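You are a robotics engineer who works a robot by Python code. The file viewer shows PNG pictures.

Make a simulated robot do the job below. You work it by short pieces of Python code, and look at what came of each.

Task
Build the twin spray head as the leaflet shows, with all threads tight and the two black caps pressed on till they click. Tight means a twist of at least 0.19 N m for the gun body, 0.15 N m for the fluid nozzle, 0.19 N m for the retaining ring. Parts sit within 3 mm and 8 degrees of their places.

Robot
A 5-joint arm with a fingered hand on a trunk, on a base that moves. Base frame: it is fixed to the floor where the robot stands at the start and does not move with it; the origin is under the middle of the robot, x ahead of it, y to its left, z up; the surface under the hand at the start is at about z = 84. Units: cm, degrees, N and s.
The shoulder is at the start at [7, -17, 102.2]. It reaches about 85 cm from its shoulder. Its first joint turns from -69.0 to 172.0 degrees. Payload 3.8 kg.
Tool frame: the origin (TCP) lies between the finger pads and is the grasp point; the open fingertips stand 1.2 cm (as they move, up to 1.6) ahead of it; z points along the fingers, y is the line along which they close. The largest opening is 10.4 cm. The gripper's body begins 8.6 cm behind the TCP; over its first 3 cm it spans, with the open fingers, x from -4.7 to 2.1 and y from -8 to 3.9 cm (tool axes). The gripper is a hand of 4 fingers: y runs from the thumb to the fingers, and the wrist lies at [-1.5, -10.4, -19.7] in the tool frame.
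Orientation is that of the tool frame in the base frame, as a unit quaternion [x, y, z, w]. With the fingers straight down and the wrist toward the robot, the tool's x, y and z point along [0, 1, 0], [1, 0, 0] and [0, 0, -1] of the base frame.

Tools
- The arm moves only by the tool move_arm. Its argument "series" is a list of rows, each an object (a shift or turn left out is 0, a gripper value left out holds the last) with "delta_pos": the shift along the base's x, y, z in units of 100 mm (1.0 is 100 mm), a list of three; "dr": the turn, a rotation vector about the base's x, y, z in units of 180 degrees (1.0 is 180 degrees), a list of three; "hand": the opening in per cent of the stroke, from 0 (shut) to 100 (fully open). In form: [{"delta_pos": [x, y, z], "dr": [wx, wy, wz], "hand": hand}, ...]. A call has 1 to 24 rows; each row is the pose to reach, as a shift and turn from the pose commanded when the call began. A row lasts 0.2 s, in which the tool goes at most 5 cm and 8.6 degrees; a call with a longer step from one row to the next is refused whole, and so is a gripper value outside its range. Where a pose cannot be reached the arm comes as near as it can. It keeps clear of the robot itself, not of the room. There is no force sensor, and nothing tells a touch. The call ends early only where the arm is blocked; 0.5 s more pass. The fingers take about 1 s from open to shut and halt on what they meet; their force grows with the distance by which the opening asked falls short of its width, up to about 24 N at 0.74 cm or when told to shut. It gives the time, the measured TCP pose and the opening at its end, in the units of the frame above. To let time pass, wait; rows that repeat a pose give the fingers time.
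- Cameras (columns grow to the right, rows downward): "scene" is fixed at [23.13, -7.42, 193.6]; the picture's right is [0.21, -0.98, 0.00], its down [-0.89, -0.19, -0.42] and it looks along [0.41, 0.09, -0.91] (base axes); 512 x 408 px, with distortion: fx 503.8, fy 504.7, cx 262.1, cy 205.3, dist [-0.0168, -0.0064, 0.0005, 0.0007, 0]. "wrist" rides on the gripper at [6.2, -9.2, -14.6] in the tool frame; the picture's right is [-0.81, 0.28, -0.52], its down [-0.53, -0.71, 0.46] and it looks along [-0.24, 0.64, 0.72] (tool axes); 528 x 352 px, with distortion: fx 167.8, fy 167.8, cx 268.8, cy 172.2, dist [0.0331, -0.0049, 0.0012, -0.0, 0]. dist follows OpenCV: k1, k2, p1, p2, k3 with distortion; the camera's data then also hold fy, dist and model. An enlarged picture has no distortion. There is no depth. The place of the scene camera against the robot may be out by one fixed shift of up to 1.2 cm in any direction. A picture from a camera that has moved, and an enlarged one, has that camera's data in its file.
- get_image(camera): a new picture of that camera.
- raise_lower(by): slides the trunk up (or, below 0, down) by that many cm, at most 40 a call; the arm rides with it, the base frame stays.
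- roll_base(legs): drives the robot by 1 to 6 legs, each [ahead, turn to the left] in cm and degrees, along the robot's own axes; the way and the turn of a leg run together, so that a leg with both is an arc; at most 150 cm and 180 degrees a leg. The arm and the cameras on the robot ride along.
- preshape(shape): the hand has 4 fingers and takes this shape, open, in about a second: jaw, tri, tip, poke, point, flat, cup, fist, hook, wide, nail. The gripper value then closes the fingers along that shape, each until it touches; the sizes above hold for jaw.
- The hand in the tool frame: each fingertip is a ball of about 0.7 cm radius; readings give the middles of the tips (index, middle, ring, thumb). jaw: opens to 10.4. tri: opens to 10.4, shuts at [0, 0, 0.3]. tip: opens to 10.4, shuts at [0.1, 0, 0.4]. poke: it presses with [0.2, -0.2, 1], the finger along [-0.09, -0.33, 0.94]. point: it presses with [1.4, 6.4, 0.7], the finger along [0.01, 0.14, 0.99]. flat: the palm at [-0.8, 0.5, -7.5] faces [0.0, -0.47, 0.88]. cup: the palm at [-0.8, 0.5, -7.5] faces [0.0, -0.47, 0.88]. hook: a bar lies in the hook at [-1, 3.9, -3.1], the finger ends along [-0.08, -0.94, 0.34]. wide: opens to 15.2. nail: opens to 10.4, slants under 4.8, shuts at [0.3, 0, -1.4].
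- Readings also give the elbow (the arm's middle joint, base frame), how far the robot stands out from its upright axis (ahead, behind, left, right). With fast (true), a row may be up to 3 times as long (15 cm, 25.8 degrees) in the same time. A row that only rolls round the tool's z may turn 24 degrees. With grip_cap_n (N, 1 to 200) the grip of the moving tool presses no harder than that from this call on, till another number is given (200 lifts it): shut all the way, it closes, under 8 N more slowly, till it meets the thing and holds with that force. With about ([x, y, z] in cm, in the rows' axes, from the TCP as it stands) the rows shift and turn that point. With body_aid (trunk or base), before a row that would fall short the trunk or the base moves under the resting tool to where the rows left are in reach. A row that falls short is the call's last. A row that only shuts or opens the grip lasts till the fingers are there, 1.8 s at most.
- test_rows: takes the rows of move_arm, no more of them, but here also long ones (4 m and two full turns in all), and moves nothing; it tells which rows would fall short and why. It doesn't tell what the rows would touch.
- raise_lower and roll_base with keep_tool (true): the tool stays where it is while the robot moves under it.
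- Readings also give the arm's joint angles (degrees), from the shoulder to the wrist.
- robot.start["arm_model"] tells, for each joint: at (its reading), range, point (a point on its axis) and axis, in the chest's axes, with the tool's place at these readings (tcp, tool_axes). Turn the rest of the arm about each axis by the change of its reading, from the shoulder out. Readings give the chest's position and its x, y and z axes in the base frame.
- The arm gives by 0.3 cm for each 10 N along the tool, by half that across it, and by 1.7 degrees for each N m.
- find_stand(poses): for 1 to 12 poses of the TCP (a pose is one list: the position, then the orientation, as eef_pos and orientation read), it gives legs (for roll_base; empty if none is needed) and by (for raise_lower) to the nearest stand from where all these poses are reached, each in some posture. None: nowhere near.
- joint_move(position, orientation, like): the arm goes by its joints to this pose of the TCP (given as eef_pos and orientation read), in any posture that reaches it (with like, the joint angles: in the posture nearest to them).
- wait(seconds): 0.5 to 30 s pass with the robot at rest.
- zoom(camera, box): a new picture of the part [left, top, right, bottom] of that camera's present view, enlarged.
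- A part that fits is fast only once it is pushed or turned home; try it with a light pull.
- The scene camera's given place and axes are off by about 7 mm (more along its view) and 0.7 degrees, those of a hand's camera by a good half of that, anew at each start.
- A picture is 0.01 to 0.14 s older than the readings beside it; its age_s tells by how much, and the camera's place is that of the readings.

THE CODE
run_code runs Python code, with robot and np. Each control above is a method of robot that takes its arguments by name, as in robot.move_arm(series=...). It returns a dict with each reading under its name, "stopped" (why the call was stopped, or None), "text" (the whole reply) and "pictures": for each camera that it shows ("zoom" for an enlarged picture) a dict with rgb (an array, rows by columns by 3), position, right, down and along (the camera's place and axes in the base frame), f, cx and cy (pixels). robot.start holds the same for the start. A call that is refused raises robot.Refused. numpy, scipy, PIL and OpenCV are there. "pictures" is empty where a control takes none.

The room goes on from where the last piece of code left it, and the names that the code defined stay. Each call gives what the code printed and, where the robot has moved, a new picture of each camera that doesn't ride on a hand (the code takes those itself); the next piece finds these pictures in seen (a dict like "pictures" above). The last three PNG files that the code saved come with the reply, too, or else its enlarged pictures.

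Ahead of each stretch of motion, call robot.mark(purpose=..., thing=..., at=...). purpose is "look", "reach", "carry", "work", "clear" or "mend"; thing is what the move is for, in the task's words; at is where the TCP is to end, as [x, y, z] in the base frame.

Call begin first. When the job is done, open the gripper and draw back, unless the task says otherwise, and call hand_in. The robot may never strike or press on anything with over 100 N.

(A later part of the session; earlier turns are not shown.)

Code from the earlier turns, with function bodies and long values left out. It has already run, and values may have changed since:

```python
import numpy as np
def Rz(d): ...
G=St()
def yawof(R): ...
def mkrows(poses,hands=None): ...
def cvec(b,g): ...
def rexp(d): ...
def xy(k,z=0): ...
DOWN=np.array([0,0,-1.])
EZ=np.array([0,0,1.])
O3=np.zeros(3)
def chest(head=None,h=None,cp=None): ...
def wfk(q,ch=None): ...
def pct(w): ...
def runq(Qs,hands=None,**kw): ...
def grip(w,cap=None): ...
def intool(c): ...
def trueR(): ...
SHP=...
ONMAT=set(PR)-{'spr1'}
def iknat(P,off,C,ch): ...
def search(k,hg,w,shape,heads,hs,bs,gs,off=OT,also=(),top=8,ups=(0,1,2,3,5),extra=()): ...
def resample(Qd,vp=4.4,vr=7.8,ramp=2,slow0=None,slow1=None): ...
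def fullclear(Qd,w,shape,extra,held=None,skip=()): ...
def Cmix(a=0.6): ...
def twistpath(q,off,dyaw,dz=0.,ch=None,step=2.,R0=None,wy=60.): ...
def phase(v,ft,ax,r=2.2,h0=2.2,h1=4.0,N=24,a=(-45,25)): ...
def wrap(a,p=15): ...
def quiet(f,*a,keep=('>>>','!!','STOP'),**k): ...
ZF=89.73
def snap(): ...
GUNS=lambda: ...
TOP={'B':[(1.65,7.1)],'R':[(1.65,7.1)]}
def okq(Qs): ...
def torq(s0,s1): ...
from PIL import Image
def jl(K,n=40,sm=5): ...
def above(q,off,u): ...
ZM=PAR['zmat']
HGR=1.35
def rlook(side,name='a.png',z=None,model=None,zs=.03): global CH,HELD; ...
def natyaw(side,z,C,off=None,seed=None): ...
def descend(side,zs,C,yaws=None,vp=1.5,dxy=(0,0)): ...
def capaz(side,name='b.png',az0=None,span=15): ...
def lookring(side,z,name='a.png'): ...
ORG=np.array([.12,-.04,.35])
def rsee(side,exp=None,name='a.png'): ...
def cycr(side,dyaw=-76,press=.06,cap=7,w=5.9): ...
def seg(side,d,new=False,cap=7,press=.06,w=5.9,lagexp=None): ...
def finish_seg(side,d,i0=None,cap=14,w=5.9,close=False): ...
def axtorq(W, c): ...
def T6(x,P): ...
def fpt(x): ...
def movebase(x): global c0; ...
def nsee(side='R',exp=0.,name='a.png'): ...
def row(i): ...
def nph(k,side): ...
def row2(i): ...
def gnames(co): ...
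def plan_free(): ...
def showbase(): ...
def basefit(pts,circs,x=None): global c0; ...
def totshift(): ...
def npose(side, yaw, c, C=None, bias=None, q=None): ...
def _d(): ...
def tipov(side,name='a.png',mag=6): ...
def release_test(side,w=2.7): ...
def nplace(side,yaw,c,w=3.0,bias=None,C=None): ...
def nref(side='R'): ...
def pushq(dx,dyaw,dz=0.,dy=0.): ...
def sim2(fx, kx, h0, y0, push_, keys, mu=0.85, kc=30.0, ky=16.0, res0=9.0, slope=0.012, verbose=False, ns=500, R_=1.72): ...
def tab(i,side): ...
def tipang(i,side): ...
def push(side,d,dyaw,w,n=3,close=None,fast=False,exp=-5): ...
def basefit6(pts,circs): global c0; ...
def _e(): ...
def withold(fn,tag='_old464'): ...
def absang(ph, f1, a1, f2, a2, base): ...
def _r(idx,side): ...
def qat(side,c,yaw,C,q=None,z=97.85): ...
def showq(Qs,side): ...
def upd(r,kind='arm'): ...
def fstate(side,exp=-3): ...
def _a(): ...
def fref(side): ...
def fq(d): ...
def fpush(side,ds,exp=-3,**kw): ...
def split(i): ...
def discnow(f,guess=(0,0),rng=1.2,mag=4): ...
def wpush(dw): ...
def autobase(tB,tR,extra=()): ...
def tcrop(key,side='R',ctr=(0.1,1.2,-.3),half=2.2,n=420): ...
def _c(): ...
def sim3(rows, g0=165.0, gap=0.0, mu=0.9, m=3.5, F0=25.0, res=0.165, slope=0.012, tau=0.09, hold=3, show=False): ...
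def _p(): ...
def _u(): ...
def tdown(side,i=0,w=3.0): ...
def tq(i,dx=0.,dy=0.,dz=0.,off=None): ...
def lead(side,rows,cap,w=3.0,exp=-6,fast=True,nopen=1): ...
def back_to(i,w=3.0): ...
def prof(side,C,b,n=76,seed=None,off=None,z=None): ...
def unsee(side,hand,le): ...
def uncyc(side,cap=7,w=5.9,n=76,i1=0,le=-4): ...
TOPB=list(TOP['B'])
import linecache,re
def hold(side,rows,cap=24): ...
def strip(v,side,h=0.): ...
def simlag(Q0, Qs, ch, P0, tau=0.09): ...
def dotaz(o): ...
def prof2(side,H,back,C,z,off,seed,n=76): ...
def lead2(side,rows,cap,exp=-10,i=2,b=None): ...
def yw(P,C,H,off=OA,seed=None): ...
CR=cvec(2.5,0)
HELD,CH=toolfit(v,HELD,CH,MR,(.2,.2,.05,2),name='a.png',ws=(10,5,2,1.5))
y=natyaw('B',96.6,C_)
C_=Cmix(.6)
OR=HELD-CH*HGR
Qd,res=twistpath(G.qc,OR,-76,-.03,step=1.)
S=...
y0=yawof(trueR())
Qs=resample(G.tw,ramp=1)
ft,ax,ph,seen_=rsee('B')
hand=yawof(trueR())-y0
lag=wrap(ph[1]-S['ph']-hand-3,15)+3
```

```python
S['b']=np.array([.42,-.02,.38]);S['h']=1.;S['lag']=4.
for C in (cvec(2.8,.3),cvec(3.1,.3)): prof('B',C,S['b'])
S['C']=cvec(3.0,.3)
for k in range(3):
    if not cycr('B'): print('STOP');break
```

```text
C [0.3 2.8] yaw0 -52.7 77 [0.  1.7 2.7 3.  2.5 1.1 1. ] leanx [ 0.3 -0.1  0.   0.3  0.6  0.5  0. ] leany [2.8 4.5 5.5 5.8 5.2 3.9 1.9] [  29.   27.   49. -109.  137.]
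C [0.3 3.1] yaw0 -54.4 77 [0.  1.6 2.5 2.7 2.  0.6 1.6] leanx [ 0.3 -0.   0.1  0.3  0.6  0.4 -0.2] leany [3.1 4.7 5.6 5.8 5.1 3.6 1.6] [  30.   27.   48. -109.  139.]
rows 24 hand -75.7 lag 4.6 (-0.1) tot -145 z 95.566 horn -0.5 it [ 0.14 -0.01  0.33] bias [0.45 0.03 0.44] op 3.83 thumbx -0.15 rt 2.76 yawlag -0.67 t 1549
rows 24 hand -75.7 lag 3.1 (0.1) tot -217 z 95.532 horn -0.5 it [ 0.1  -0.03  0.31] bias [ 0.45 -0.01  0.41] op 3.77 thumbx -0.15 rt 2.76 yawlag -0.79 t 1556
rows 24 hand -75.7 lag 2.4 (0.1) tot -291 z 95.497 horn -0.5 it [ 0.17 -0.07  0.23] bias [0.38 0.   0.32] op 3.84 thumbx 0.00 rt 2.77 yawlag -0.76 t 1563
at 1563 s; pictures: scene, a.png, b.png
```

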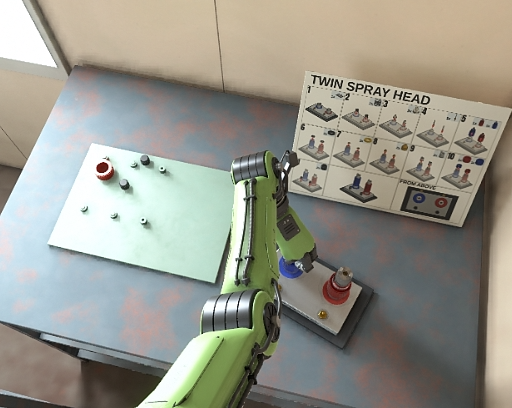

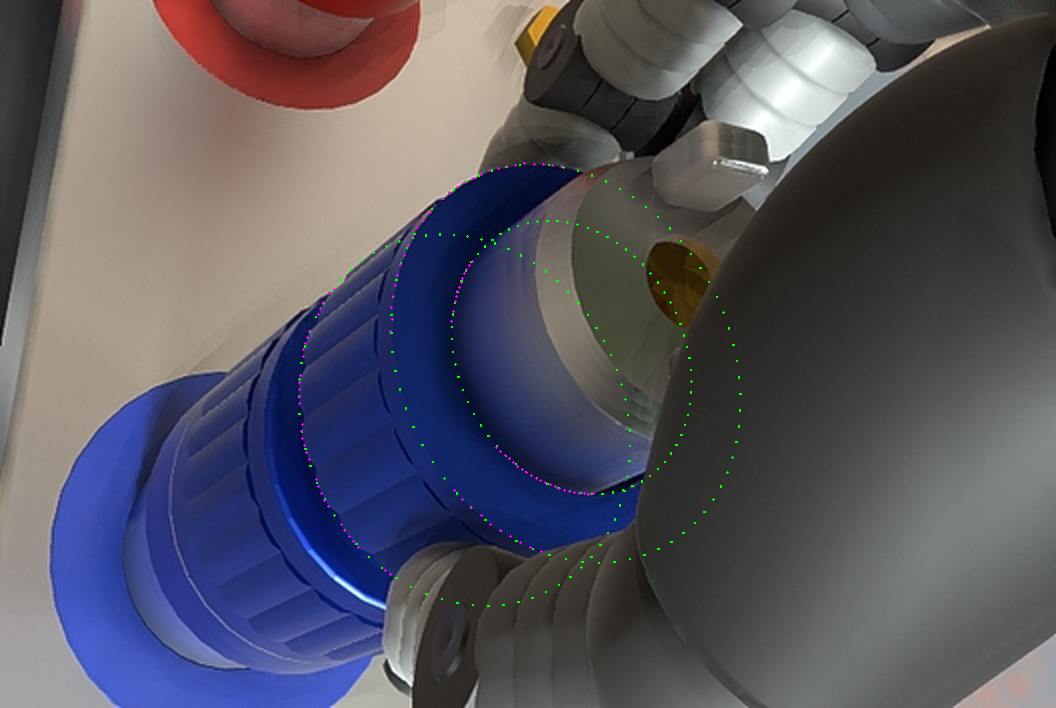

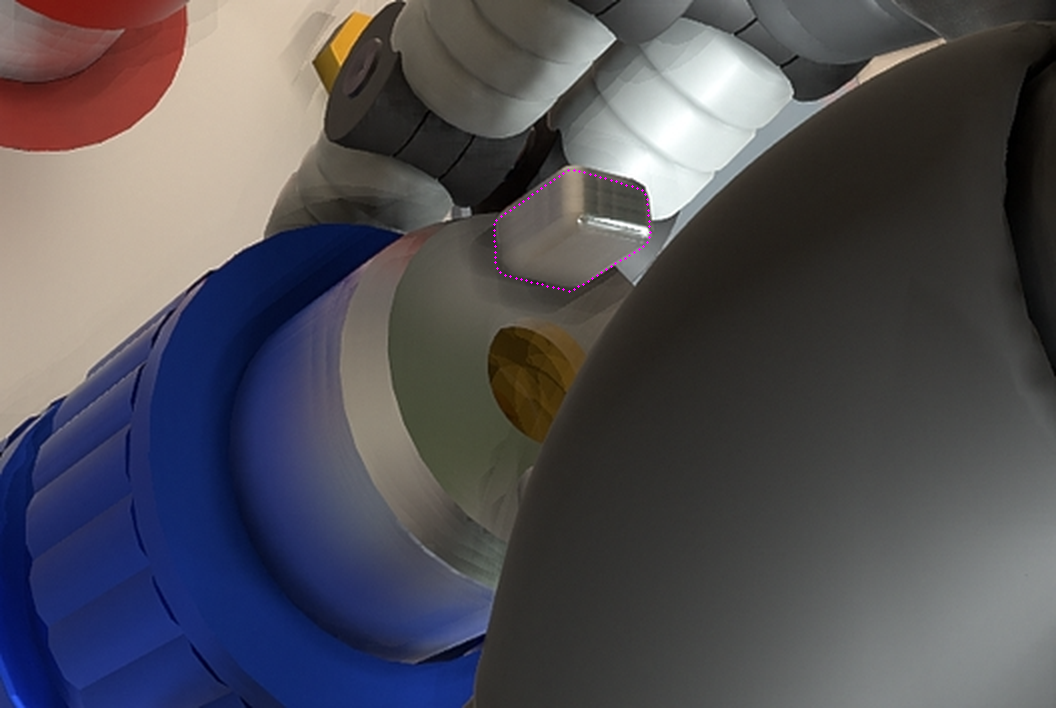

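```python
while S['tot']>-975:
    if not cycr('B'): print('STOP');break
```

```text
rows 24 hand -75.7 lag 3.2 (0.1) tot -363 z 95.488 horn -0.5 it [ 0.13 -0.02  0.33] bias [ 0.45 -0.    0.45] op 3.92 thumbx 0.05 rt 2.77 yawlag -0.66 t 1570
rows 24 hand -75.7 lag 7.1 (0.2) tot -432 z 95.446 horn -1.0 it [ 0.08 -0.12  0.28] bias [ 0.41 -0.09  0.37] op 3.65 thumbx -0.04 rt 2.75 yawlag -0.64 t 1577
rows 24 hand -75.7 lag 3.8 (-0.1) tot -504 z 95.415 horn -0.5 it [ 0.11 -0.06  0.32] bias [ 0.42 -0.03  0.41] op 3.61 thumbx -0.13 rt 2.77 yawlag -0.68 t 1584
rows 24 hand -75.7 lag 4.4 (0.2) tot -575 z 95.378 horn -0.5 it [0.2  0.02 0.26] bias [0.41 0.08 0.35] op 3.86 thumbx -0.06 rt 2.76 yawlag -0.79 t 1591
rows 24 hand -75.7 lag 2.9 (0.0) tot -648 z 95.355 horn -0.5 it [ 0.1  -0.    0.33] bias [0.47 0.   0.42] op 3.90 thumbx -0.06 rt 2.76 yawlag -0.72 t 1598
rows 24 hand -75.7 lag 3.3 (0.3) tot -720 z 95.329 horn -0.5 it [ 0.19 -0.06  0.31] bias [0.35 0.02 0.41] op 3.69 thumbx 0.02 rt 2.73 yawlag -0.76 t 1604
rows 24 hand -75.8 lag 2.8 (0.2) tot -793 z 95.287 horn -0.5 it [ 0.15 -0.08  0.27] bias [ 0.37 -0.02  0.36] op 3.80 thumbx 0.01 rt 2.81 yawlag -0.62 t 1612
rows 24 hand -75.8 lag 7.1 (0.1) tot -862 z 95.251 horn -0.5 it [ 0.15 -0.05  0.3 ] bias [0.39 0.01 0.38] op 3.80 thumbx 0.01 rt 2.80 yawlag -0.70 t 1619
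rows 24 hand -75.8 lag 4.1 (-0.0) tot -934 z 95.218 horn -0.5 it [ 0.21 -0.01  0.31] bias [0.39 0.07 0.39] op 3.86 thumbx 0.02 rt 2.72 yawlag -0.74 t 1626
rows 24 hand -75.8 lag 3.8 (-0.1) tot -1006 z 95.188 horn -0.5 it [ 0.13 -0.    0.3 ] bias [0.45 0.03 0.39] op 3.73 thumbx 0.02 rt 2.72 yawlag -0.63 t 1633
at 1633 s; pictures: scene, a.png, b.png
```

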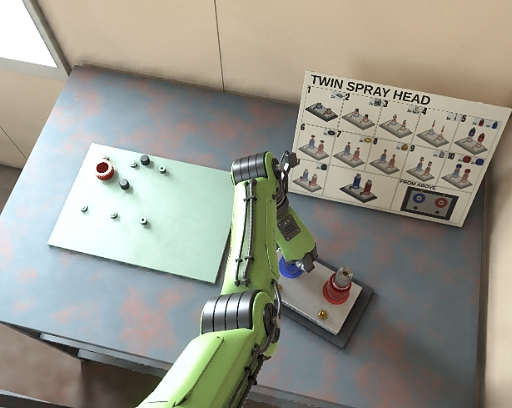

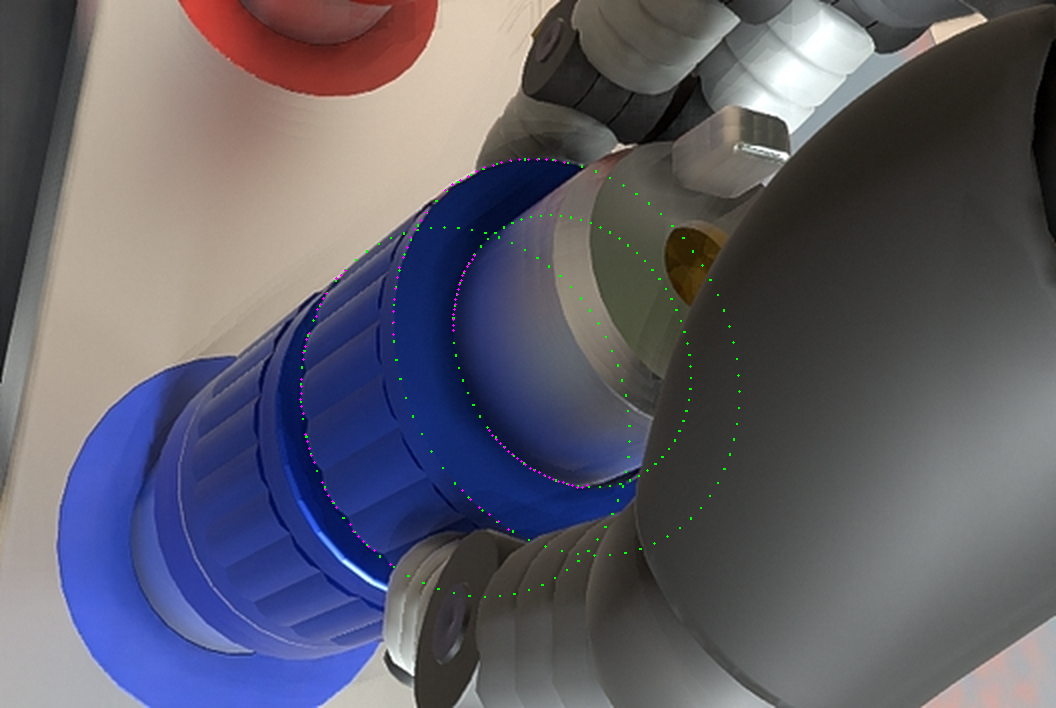

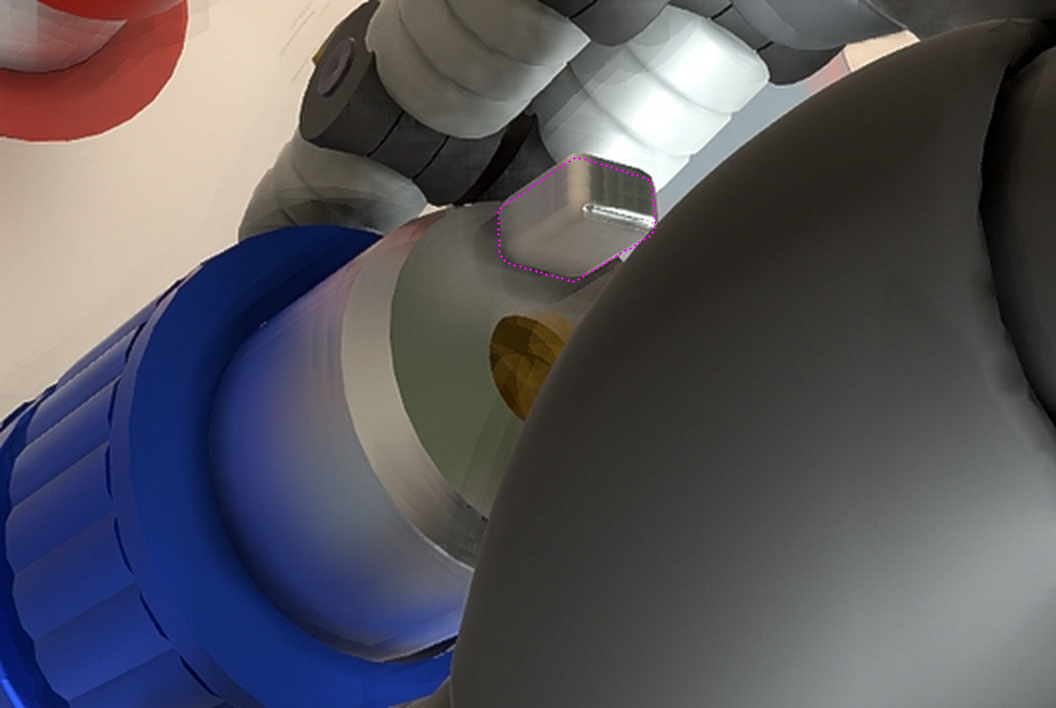

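```python
ok=seg('B',52,new=True,cap=10);print(ok,'body',phase(G.vr,xy('B',ZF),EZ))
if ok: ok=seg('B',22,cap=10,lagexp=4);print(ok,'body',phase(G.vr,xy('B',ZF),EZ))
```

```text
i 52 hand -52.0 lag 3.5 (0.3) tot -1054 z 95.215 horn 3.5 it [ 0.12 -0.17  0.36] bias [ 0.41 -0.14  0.48] op 3.62 thumbx -0.10 rt 2.72 yawlag -0.76 t 1639
True body (np.float64(7.3), np.float64(0.44))
i 74 hand -22.0 lag -3.1 (0.2) tot -1079 z 95.181 horn -0.5 it [ 0.23 -0.12  0.36] bias [ 0.29 -0.01  0.47] op 3.66 thumbx -0.33 rt 2.75 yawlag -0.61 t 1641
False body (np.float64(7.3), np.float64(0.38))
at 1641 s; pictures: scene, a.png, b.png
```

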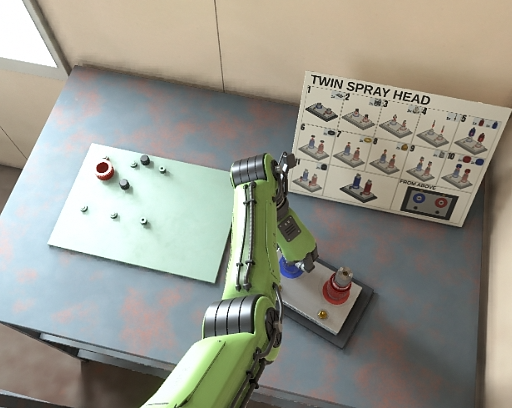

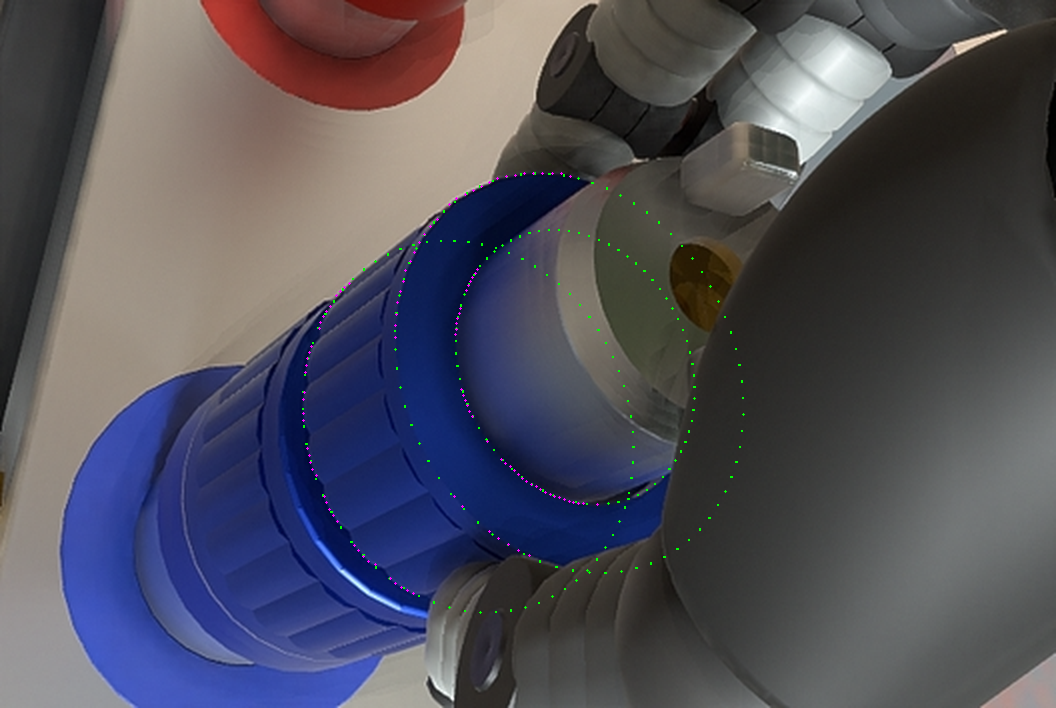

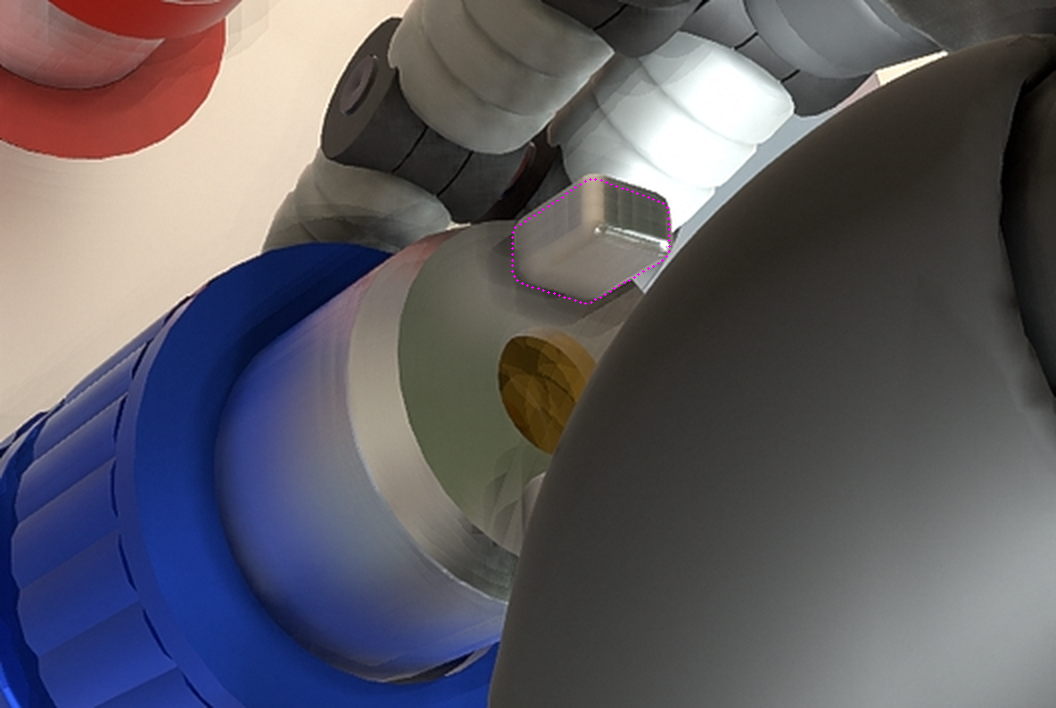

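```python
S['tot']+=15
c=intool(xy('B',96.5));s0=snap();grip(pct(5.9));s1=snap();W=torq(s0,s1);print('AXIAL %.3f'%axtorq(W,c),c)
finish_seg('B',26,i0=36,cap=20)
```

```text
opening 5.83 [[0.9, 3.63, 0.44], [-0.94, 3.66, 0.4], [-2.6, -0.74, -5.55], [-0.01, -3.78, 0.32]]
rot [-0.012 -0.04  -0.244] +- [0.009 0.007 0.004] tcp shift [ 0.148 -0.096 -0.008] inl [34, 10, 28, 42, 12, 42, 39, 41] of 259 | readings [-0.07  0.15 -0.14] [ 0.    0.   -0.22] [ 0.14 -0.03 -0.05]
wrench on hand [-9.885  6.419  0.263  0.007  0.023  0.144] proj [-9.886  6.418  0.263  0.008  0.023  0.144] F tool [-11.8   0.8  -0.2] n [-0.93  0.32  0.2 ]
AXIAL 0.131 [ 0.227 -0.109  0.387]
i 62 hand -26.0 adv -16.4 (0.1) tot -1081 z 95.164 horn -0.5 body (np.float64(4.0), np.float64(0.42)) it [-0.05 -0.12  0.27] bias [ 0.54 -0.13  0.35] op 3.34 tipsx [ 0.95 -0.87 -0.32] rt 2.70 yawlag -0.21 t 1646 True
at 1647 s; pictures: scene, a.png, b.png
```

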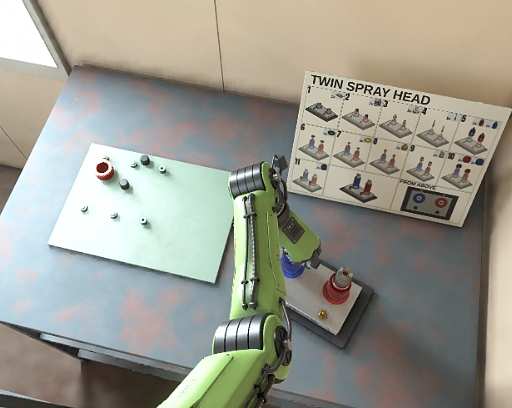

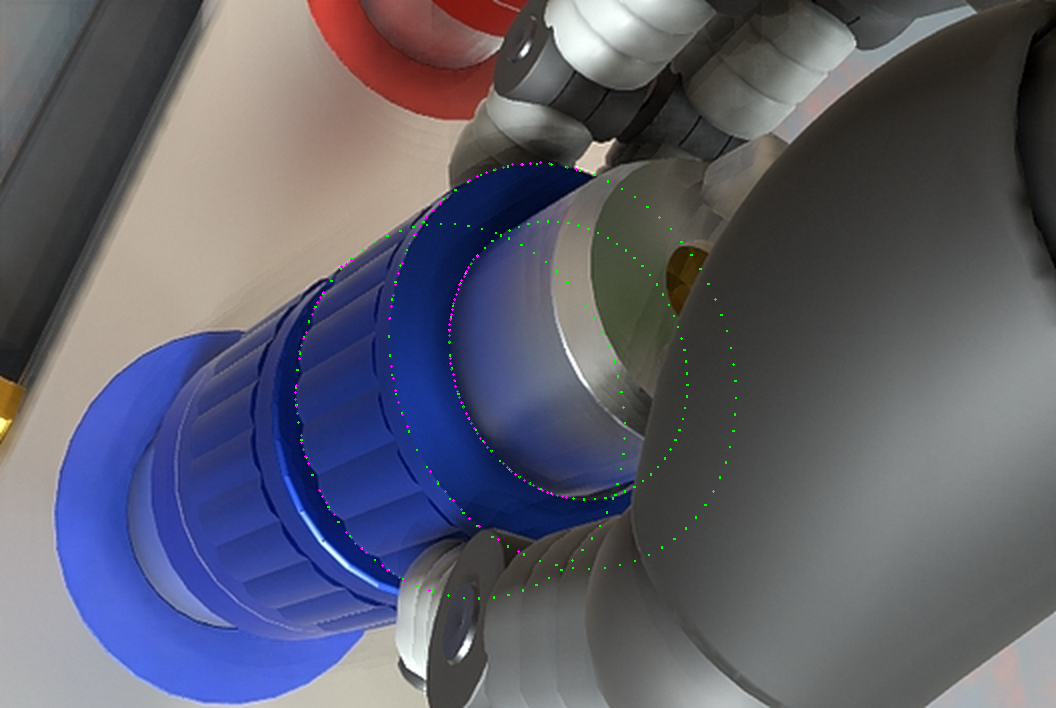

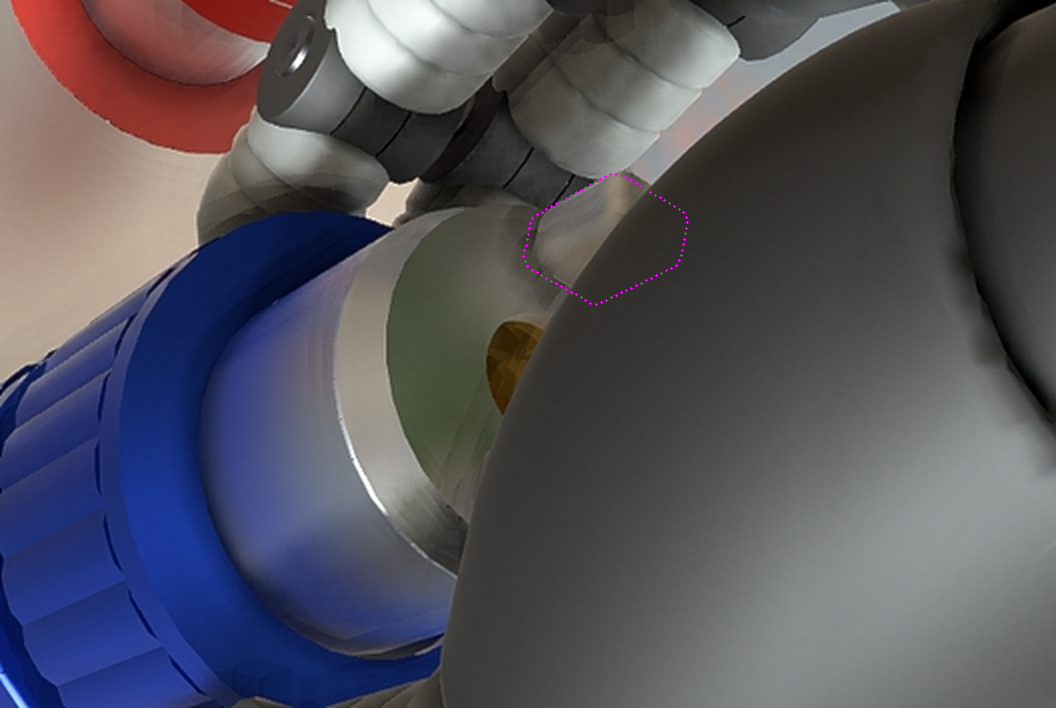

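```python
c=intool(xy('B',96.5));s0=snap();grip(pct(5.9));s1=snap();W=torq(s0,s1);print('AXIAL %.3f'%axtorq(W,c),c)
ph0=S['ph'];ft,ax,ph,seen_=rsee('B');print(ph,ph0,ft-xy('B',0),S['hn'],phase(G.vr,xy('B',ZF),EZ),G.bias)
```

```text
opening 5.92 [[0.9, 3.67, 0.4], [-0.87, 3.72, 0.37], [-2.51, -0.66, -5.58], [-0.09, -3.79, 0.3]]
rot [-0.125  0.18  -0.612] +- [0.012 0.012 0.005] tcp shift [-0.23   0.088  0.044] inl [16, 15, 5, 31, 24, 39, 45, 25] of 206 | readings [-0.2   0.18 -0.47] [-0.11  0.2  -0.58] [-0.33 -0.03 -0.05]
wrench on hand [15.311 -5.894 -1.459  0.073 -0.106  0.36 ] proj [15.431 -5.784 -1.524 -0.017 -0.088  0.374] F tool [16.5 -1.2  1.3] n [-0.97  0.19  0.15]
AXIAL 0.393 [-0.038 -0.096  0.285]
((np.float64(10.2), np.float64(0.53)), np.float64(2.3), np.float64(0.126), np.float64(2.12)) 3.3 [ 0.006  0.011 95.163] -0.9999748995037834 (np.float64(3.1), np.float64(0.41)) [ 0.332 -0.049  0.422]
at 1648 s; pictures: scene, a.png, b.png
```

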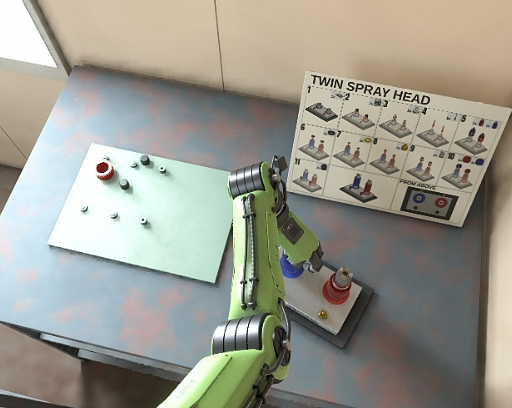

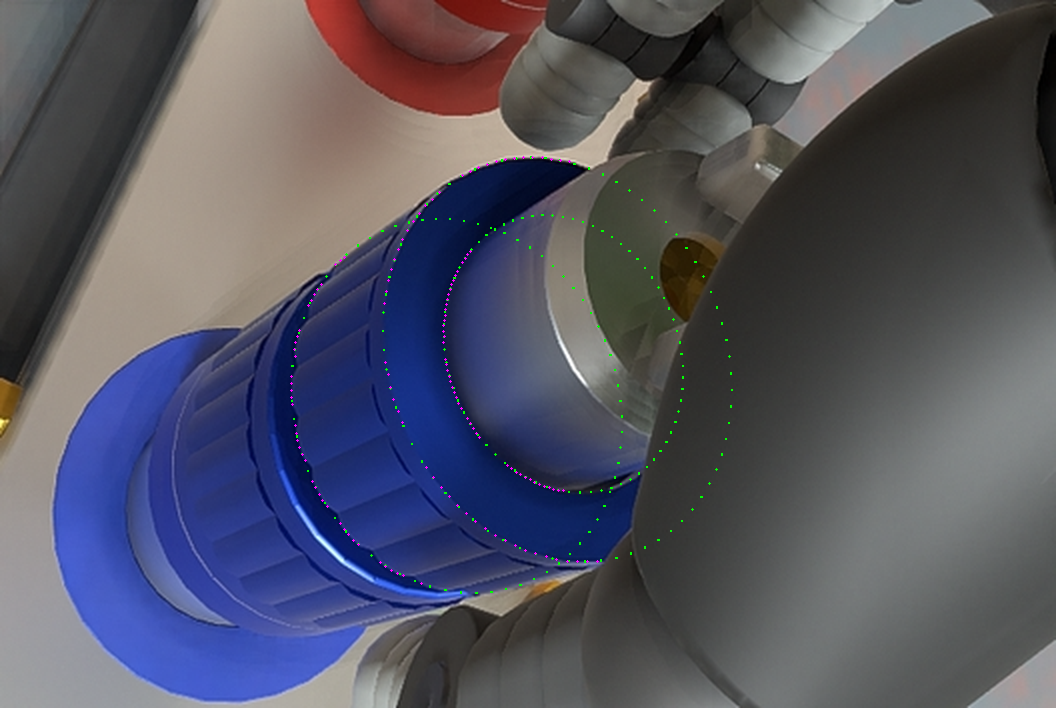

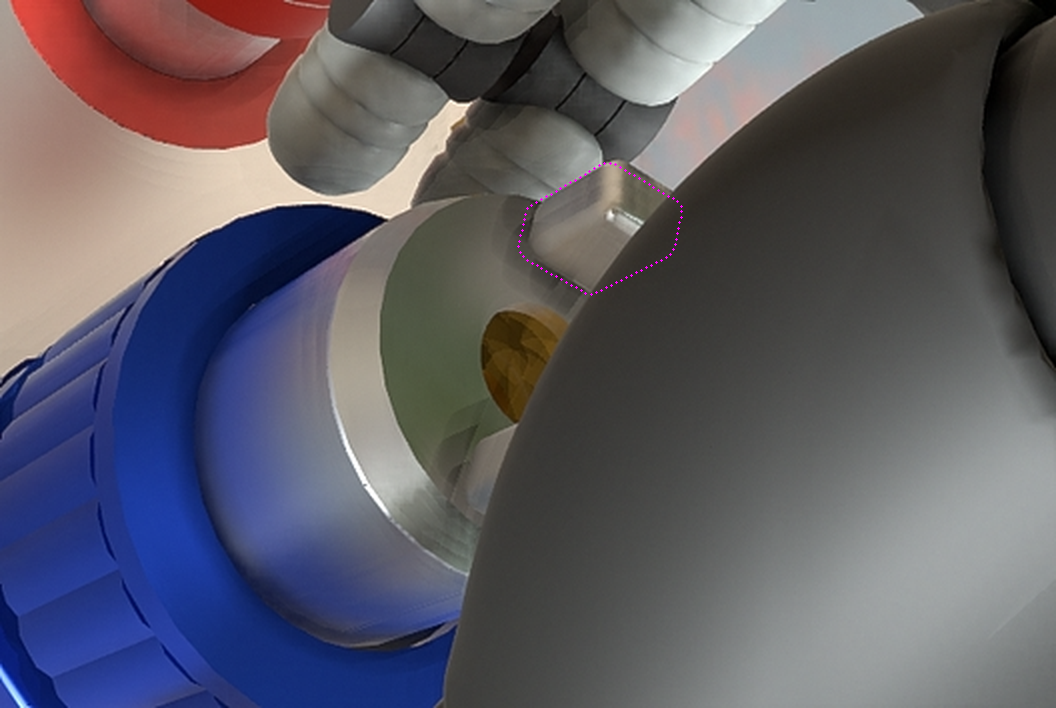

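```python
SRB=dict(S);TOP['B']=list(TOPB)+[(2.26,7.9)]
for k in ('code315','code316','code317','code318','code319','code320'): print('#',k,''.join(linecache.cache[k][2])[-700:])
print(ONMAT,G.cp)
out=search('ringR',HGR,5.9,'tri',[50,55,60,65,70,75,80,85,90],[148.3,142,136,130,124],[2.5],[0],off=ORG,top=14)
```

```text
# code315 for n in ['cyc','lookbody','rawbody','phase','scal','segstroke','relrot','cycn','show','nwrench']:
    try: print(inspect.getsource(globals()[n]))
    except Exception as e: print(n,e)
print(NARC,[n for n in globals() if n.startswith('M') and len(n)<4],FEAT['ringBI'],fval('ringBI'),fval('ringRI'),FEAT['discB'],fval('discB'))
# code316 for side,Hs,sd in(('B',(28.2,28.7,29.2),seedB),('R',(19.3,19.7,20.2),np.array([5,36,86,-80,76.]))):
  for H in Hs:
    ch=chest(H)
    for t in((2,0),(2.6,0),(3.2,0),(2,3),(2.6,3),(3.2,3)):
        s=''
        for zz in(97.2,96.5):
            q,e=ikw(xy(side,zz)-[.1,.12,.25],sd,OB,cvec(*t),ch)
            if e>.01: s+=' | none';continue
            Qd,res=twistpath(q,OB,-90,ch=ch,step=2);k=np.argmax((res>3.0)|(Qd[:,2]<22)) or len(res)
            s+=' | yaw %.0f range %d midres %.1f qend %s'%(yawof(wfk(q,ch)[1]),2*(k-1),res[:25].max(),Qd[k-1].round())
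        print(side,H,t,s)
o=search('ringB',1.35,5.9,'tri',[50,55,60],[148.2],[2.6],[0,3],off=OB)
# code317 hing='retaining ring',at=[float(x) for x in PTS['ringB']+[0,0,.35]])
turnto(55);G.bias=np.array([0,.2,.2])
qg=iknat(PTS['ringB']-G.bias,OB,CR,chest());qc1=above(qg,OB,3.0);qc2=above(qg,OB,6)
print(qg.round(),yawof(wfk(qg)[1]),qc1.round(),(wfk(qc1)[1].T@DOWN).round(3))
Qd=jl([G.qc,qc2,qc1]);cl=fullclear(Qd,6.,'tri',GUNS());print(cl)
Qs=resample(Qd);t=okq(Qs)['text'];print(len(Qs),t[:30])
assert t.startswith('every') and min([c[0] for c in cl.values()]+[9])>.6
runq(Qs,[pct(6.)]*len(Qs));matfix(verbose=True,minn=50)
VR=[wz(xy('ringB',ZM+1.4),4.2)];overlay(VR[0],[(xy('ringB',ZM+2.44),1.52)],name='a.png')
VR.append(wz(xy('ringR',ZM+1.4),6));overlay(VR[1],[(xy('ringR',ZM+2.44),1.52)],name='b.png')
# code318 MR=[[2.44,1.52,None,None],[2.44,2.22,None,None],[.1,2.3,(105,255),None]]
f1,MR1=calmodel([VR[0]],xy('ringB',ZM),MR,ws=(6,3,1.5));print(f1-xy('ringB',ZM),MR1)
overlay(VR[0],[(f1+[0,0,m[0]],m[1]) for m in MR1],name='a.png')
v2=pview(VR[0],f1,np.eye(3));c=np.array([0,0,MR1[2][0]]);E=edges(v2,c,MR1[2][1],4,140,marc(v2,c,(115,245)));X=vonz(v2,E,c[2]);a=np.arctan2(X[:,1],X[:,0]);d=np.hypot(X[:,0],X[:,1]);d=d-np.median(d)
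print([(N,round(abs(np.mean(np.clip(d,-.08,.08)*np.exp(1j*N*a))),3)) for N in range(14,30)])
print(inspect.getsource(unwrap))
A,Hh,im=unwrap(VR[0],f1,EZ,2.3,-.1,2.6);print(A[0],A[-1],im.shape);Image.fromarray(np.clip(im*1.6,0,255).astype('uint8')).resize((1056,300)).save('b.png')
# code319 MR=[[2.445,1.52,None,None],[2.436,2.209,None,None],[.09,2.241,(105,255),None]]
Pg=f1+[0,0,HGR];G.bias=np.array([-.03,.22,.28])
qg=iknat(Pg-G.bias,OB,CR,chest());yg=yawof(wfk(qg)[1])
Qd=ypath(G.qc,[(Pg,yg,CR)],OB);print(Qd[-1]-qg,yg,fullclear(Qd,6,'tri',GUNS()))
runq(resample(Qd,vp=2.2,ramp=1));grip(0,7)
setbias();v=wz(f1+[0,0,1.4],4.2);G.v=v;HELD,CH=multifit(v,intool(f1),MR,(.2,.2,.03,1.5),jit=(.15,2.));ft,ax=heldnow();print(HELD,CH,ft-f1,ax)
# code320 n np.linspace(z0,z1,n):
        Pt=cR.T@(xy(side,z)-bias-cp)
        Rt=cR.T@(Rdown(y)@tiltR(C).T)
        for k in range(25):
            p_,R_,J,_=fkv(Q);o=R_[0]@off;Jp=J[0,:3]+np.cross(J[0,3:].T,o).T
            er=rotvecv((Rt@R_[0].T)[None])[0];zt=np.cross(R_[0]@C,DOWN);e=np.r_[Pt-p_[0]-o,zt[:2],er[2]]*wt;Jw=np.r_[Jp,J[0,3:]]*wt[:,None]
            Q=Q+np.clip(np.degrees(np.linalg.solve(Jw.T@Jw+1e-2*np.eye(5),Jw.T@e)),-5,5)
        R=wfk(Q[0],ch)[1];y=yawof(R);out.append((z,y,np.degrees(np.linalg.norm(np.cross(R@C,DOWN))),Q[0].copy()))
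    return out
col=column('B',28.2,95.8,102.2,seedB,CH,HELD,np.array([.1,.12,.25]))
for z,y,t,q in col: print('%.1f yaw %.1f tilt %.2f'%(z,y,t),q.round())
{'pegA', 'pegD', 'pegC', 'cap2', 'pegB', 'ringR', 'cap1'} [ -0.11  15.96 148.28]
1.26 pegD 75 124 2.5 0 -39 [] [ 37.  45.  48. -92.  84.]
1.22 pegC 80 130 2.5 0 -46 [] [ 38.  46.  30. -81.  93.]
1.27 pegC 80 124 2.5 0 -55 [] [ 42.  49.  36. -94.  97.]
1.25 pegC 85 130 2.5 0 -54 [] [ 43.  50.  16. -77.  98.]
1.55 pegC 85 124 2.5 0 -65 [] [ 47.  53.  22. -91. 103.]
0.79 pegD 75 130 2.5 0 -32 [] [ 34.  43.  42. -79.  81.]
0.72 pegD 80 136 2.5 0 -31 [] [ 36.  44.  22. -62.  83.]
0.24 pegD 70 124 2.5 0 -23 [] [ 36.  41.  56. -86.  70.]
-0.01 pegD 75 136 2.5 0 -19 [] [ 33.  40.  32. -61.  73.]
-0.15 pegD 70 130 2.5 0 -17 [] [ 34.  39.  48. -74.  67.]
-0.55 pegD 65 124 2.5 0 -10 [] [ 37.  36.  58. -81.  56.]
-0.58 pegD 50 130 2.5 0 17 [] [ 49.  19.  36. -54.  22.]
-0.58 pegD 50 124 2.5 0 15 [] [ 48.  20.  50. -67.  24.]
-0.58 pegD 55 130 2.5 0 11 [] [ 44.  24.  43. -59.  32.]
at 1648 s; pictures: none, as the robot has not moved
```

```python
def sweepclear(q,H0,H1,h0,h1,w,shape,held=None,n=14,skip=()):
    sv=(G.head,G.cR.copy(),G.cp.copy());best={}
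    try:
        for s_ in np.linspace(0,1,n):
            G.head=H0+(H1-H0)*s_;G.cR=Rz(G.head);G.cp[2]=h0+(h1-h0)*s_
            for k,v in fullclear([q],w,shape,GUNS(),held,skip).items():
                if v[0]<best.get(k,(9,))[0]: best[k]=(v[0],round(s_,2))
    finally: G.head,G.cR,G.cp=sv
    return best
def atstand(H,h,fn):
    sv=(G.head,G.cR.copy(),G.cp.copy());G.head=H;G.cR=Rz(H);G.cp[2]=h
    try: return fn()
    finally: G.head,G.cR,G.cp=sv
HP,hP=78.5,130.;bm=np.array([.2,.3,.3]);Pg=xy('ringR',ZM+HGR+.03)
qg=iknat(Pg-bm,ORG,CR,chest(HP,hP));qa=atstand(HP,hP,lambda:above(qg,ORG,6.));print(qg.round(),qa.round(),yawof(wfk(qg,chest(HP,hP))[1]),wfk(qa)[0],yawof(wfk(qa)[1]),(wfk(qa)[1].T@DOWN).round(2))
q1=above(G.twf[45],ORG,3.5);q2=above(G.twf[38],ORG,7.2);Qd=jl([G.qc,q1,q2,qa],sm=3)
print(fullclear(Qd,5.9,'tri',GUNS()));print(sweepclear(qa,G.head,HP,148.3,148.3,5.9,'tri'),sweepclear(qa,HP,HP,148.3,hP,5.9,'tri'))
Qs=resample(Qd,vp=4.2,slow0=(4,2.));print(len(Qs),okq(Qs)['text'][:30])
for q in Qs: print((wfk(q)[0]+G.bias-xy('B',0)).round(1),round(yawof(wfk(q)[1])),end=' ')
print([(L['time_s'],L['robot x, y, heading'],L['chest position'][2]) for L in G.log if L['robot x, y, heading'][2]>70][::6])
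```

```text
[ 37.  45.  34. -81.  91.] [ 36.  48.  45. -94.  88.] -43.957754775566826 [ 68.468 -23.803 110.416] -94.01645222725729 [0.04 0.01 1.  ]
{'gunB': (0.5, 0.05), 'gunR': (2.94, 0.05)}
{} {}
11 would fall short: row 9, 10, 1
[-0.1 -0.1 97.6] -110 [-0.1 -0.2 99.2] -103 [ -0.2  -0.1 101.1] -96 [  0.5  -0.8 104.2] -90 [  3.2  -3.8 105.2] -90 [  5.5  -7.  106.5] -91 [  7.4 -10.5 107.8] -92 [  8.6 -14.2 109.3] -93 [  9.  -16.6 110.2] -93 [  9.2 -17.8 110.7] -94 [  9.2 -18.1 110.8] -94 [(808.0, [1.14, 16.26, 86.6], 148.33)]
at 1648 s; pictures: scene
```

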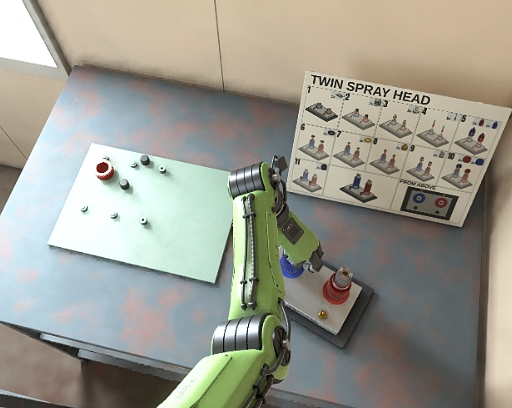

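```python
print(okq(Qs)['text']); print(Qs[-4:].round(1)); print(robot.start['arm_model'] if False else [ (j.get('range')) for j in robot.start['arm_model']['joints']] if isinstance(robot.start['arm_model'],dict) and 'joints' in robot.start['arm_model'] else robot.start['arm_model'])
for L in G.log:
    if L['robot x, y, heading'][2]>60: print(L['time_s'],L['robot x, y, heading'][2],L['chest position'][2],L['joint angles'],L['eef_pos'])
```

```text
would fall short: row 9, 10, 11 (row 9: the arm can't take that pose from this posture; short by 0.9 cm and 1.0 degrees; the last pose is in reach with the trunk moved by -10.0 cm; with body_aid the robot looks for a place from which the rows are in reach)
fingertips at the last pose, as now bent (base frame): [[69.5, -27.6, 110.3], [67.8, -27.4, 110.4], [66.7, -23.0, 116.4], [69.1, -20.0, 110.5]]
[[ 31.7  44.9  53.  -97.6  92. ]
 [ 34.5  46.6  48.  -95.2  89.8]
 [ 35.9  47.6  45.5 -94.   88.6]
 [ 36.4  47.8  44.7 -93.6  88.3]]
{'at': [126.98, -14.23, 0.0, 18.38, 0.0, -108.36, 14.23], 'range': [[-66.0, 170.0], [-23.0, 147.0], [0.0, 0.0], [2.0, 144.0], [0.0, 0.0], [-115.0, 115.0], [-172.0, 172.0]], 'point': [[6.99, -10.04, 0.01], [6.99, -16.95, 0.01], [14.88, -14.45, 5.95], [31.5, -8.6, 22.17], [38.86, -6.26, 27.77], [49.37, -1.76, 43.3], [52.68, -1.76, 38.9]], 'axis': [[0.0, -1.0, 0.0001], [0.6015, -0.0001, -0.7988], [0.0, 0.0, 0.0], [0.1964, -0.9693, 0.1479], [0.0, 0.0, 0.0], [0.1964, -0.9693, 0.1479], [0.6018, 0.0, -0.7987]], 'slides': [False, False, False, False, False, False, False], 'tcp': [59.82, -0.26, 23.57], 'tool_axes': [[0.0, 1.0, 0.0], [1.0, 0.0, 0.0], [0.0, 0.0, -1.0]]}
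808.0 86.6 148.33 [10.0, 34.8, 0.0, 87.2, 0.0, -105.7, 99.5] [52.02, 55.13, 102.64]
810.5 86.5 148.28 [14.5, 37.6, 0.0, 41.6, 0.0, -65.8, 98.0] [64.99, 47.57, 89.57]
812.0 86.5 148.28 [10.3, 37.1, 0.0, 37.8, 0.0, -45.6, 82.8] [65.45, 47.3, 86.16]
813.2 86.5 148.27 [10.7, 37.1, 0.0, 37.0, 0.0, -44.8, 82.2] [65.55, 47.32, 86.02]
814.7 86.5 148.27 [13.6, 37.8, 0.0, 40.7, 0.0, -62.1, 96.1] [65.51, 47.29, 89.01]
816.8 86.5 148.28 [8.4, 37.3, 0.0, 87.0, 0.0, -97.7, 90.2] [54.27, 55.79, 102.96]
at 1648 s; pictures: scene
```

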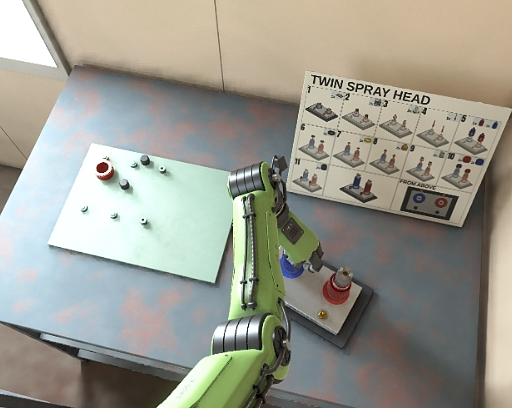

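```python
def tst(poses):
    t=robot.test_rows(series=mkrows(poses))['text'].split('\n')[0];return t[:170]
base=[wfk(q) for q in Qs[:7]]
for nm,dq in (('q2-4',[0,-4,0,0,0]),('q2-8',[0,-8,0,0,0]),('q1-6',[-6,0,0,0,0]),('q5-10',[0,0,0,0,-10]),('q5+10',[0,0,0,0,10]),('q4+12',[0,0,0,12,0]),('q3+10',[0,0,10,0,0]),('grip',qg-qa)):
    print(nm,tst(base+[wfk(Qs[7]+(qa+dq-Qs[7])*s_) for s_ in(.33,.66,1)]))
p,R=wfk(qa)
for nm,dp,dr in (('x+',[.7,0,0],O3),('x-',[-.7,0,0],O3),('y+',[0,.7,0],O3),('y-',[0,-.7,0],O3),('z+',[0,0,.7],O3),('z-',[0,0,-.7],O3),('rx+',O3,[1,0,0]),('rx-',O3,[-1,0,0]),('ry+',O3,[0,1,0]),('ry-',O3,[0,-1,0])):
    print(nm,tst(base+[(p+dp,rexp(np.array(dr,float))@R)]))
```

```text
q2-4 would fall short: row 10 (row 10: the arm can't take that pose from this posture; short by 0.6 cm and 1.0 degrees; the last pose is in reach with the trunk moved by -10.0
q2-8 every row is in reach
q1-6 would fall short: row 9, 10 (row 9: the arm can't take that pose from this posture; short by 1.1 cm and 2.0 degrees; no clear posture reaches the last pose from here; wit
q5-10 would fall short: row 9, 10 (row 9: the arm can't take that pose from this posture; short by 1.4 cm and 3.0 degrees; the last pose is in reach with the trunk moved by -10
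q5+10 would fall short: row 9, 10 (row 9: the arm can't take that pose from this posture; short by 0.9 cm and 2.0 degrees; the last pose is in reach with the trunk moved by -5.
q4+12 would fall short: row 9, 10 (row 9: the arm can't take that pose from this posture; short by 1.3 cm and 2.0 degrees; the last pose is in reach with the trunk moved by -5.
q3+10 every row is in reach
grip would fall short: row 9, 10 (row 9: the arm is stretched; short by 1.1 cm and 0.0 degrees; no clear posture reaches the last pose from here; with body_aid the robot looks
x+ would fall short: row 8 (row 8: the arm can't take that pose from this posture; short by 4.2 cm and 1.0 degrees; no clear posture reaches the last pose from here; with bo
x- every row is in reach
y+ would fall short: row 8 (row 8: the arm can't take that pose from this posture; short by 1.0 cm and 1.0 degrees; the last pose is in reach with the trunk moved by -10.0 c
y- would fall short: row 8 (row 8: the arm can't take that pose from this posture; short by 1.1 cm and 1.0 degrees; the last pose is in reach with the trunk moved by -5.0 cm
z+ every row is in reach
z- would fall short: row 8 (row 8: the arm can't take that pose from this posture; short by 1.1 cm and 1.0 degrees; the last pose is in reach with the trunk moved by -5.0 cm
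rx+ every row is in reach
rx- would fall short: row 8 (row 8: the arm can't take that pose from this posture; short by 3.1 cm and 1.0 degrees; no clear posture reaches the last pose from here; with bo
ry+ would fall short: row 8 (row 8: the arm can't take that pose from this posture; short by 2.1 cm and 1.0 degrees; no clear posture reaches the last pose from here; with bo
ry- every row is in reach
at 1648 s; pictures: scene
```

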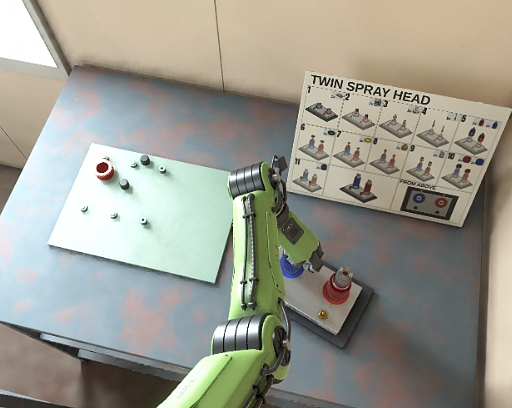

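```python
print(SHP['peg'])
z=robot.zoom(camera='scene',box=[85,145,175,205])['pictures']['zoom']['rgb'];Image.fromarray(z).resize((z.shape[1]*2,z.shape[0]*2),Image.LANCZOS).save('a.png')
def reach(q):
    Qd=jl([Qs[3],q],sm=1);P=[wfk(x) for x in list(Qs[:4])+list(Qd[np.linspace(0,len(Qd)-1,8).astype(int)][1:])]
    return robot.test_rows(series=mkrows(P))['text'].startswith('every')
for hg in (1.35,1.85):
    out=quiet(search,'ringR',hg,5.7,'tri',[50,55,60,65,70,72.5,75],[136,130,124,118],[2.5],[0],off=ORG,top=0)
    for o in out[:12]: print(hg,*o[:7],o[8],reach(o[8]))
```

```text
[(1.0, 1.05)]
1.35 1.21 pegD 75 124 2.5 0 -39 [ 37.  45.  48. -92.  84.] False
1.35 1.35 pegC 75 118 2.5 0 -42 [  40.   48.   54. -101.   83.] False
1.35 0.86 pegD 72.5 118 2.5 0 -34 [ 40.  46.  58. -99.  76.] False
1.35 0.74 pegD 75 130 2.5 0 -32 [ 34.  43.  42. -79.  81.] True
1.35 0.69 pegD 72.5 124 2.5 0 -31 [ 36.  43.  53. -89.  77.] True
1.35 0.37 pegD 70 118 2.5 0 -26 [ 39.  43.  61. -96.  69.] True
1.35 0.26 pegD 72.5 130 2.5 0 -24 [ 34.  41.  46. -77.  74.] True
1.35 0.21 pegD 70 124 2.5 0 -23 [ 36.  41.  56. -86.  70.] True
1.35 -0.05 pegD 75 136 2.5 0 -19 [ 33.  40.  32. -61.  73.] True
1.35 -0.18 pegD 70 130 2.5 0 -17 [ 34.  39.  48. -74.  67.] True
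1.35 -0.41 pegD 72.5 136 2.5 0 -13 [ 34.  39.  34. -59.  66.] True
1.35 -0.45 pegD 65 118 2.5 0 -13 [ 41.  38.  64. -90.  56.] True
1.85 0.98 pegD 72.5 118 2.5 0 -34 [ 40.  46.  59. -99.  76.] False
1.85 0.92 pegD 75 130 2.5 0 -33 [ 35.  43.  43. -80.  82.] True
1.85 1.33 pegD 75 124 2.5 0 -40 [ 38.  45.  49. -93.  84.] False
1.85 1.46 pegD 75 118 2.5 0 -42 [  41.   48.   55. -102.   83.] False
1.85 0.85 pegD 72.5 124 2.5 0 -31 [ 36.  43.  53. -90.  77.] True
1.85 0.54 pegD 70 118 2.5 0 -26 [ 40.  43.  62. -97.  69.] True
1.85 0.48 pegD 72.5 130 2.5 0 -25 [ 34.  41.  46. -78.  75.] True
1.85 0.42 pegD 70 124 2.5 0 -24 [ 36.  41.  56. -87.  70.] True
1.85 0.26 pegD 75 136 2.5 0 -21 [ 33.  41.  33. -63.  74.] False
1.85 0.13 pegD 70 130 2.5 0 -18 [ 34.  39.  49. -75.  68.] True
1.85 0.01 pegD 72.5 136 2.5 0 -14 [ 33.  39.  35. -61.  67.] True
1.85 -0.04 pegD 65 118 2.5 0 -13 [ 41.  38.  64. -91.  56.] True
at 1648 s; pictures: scene, a.png
```

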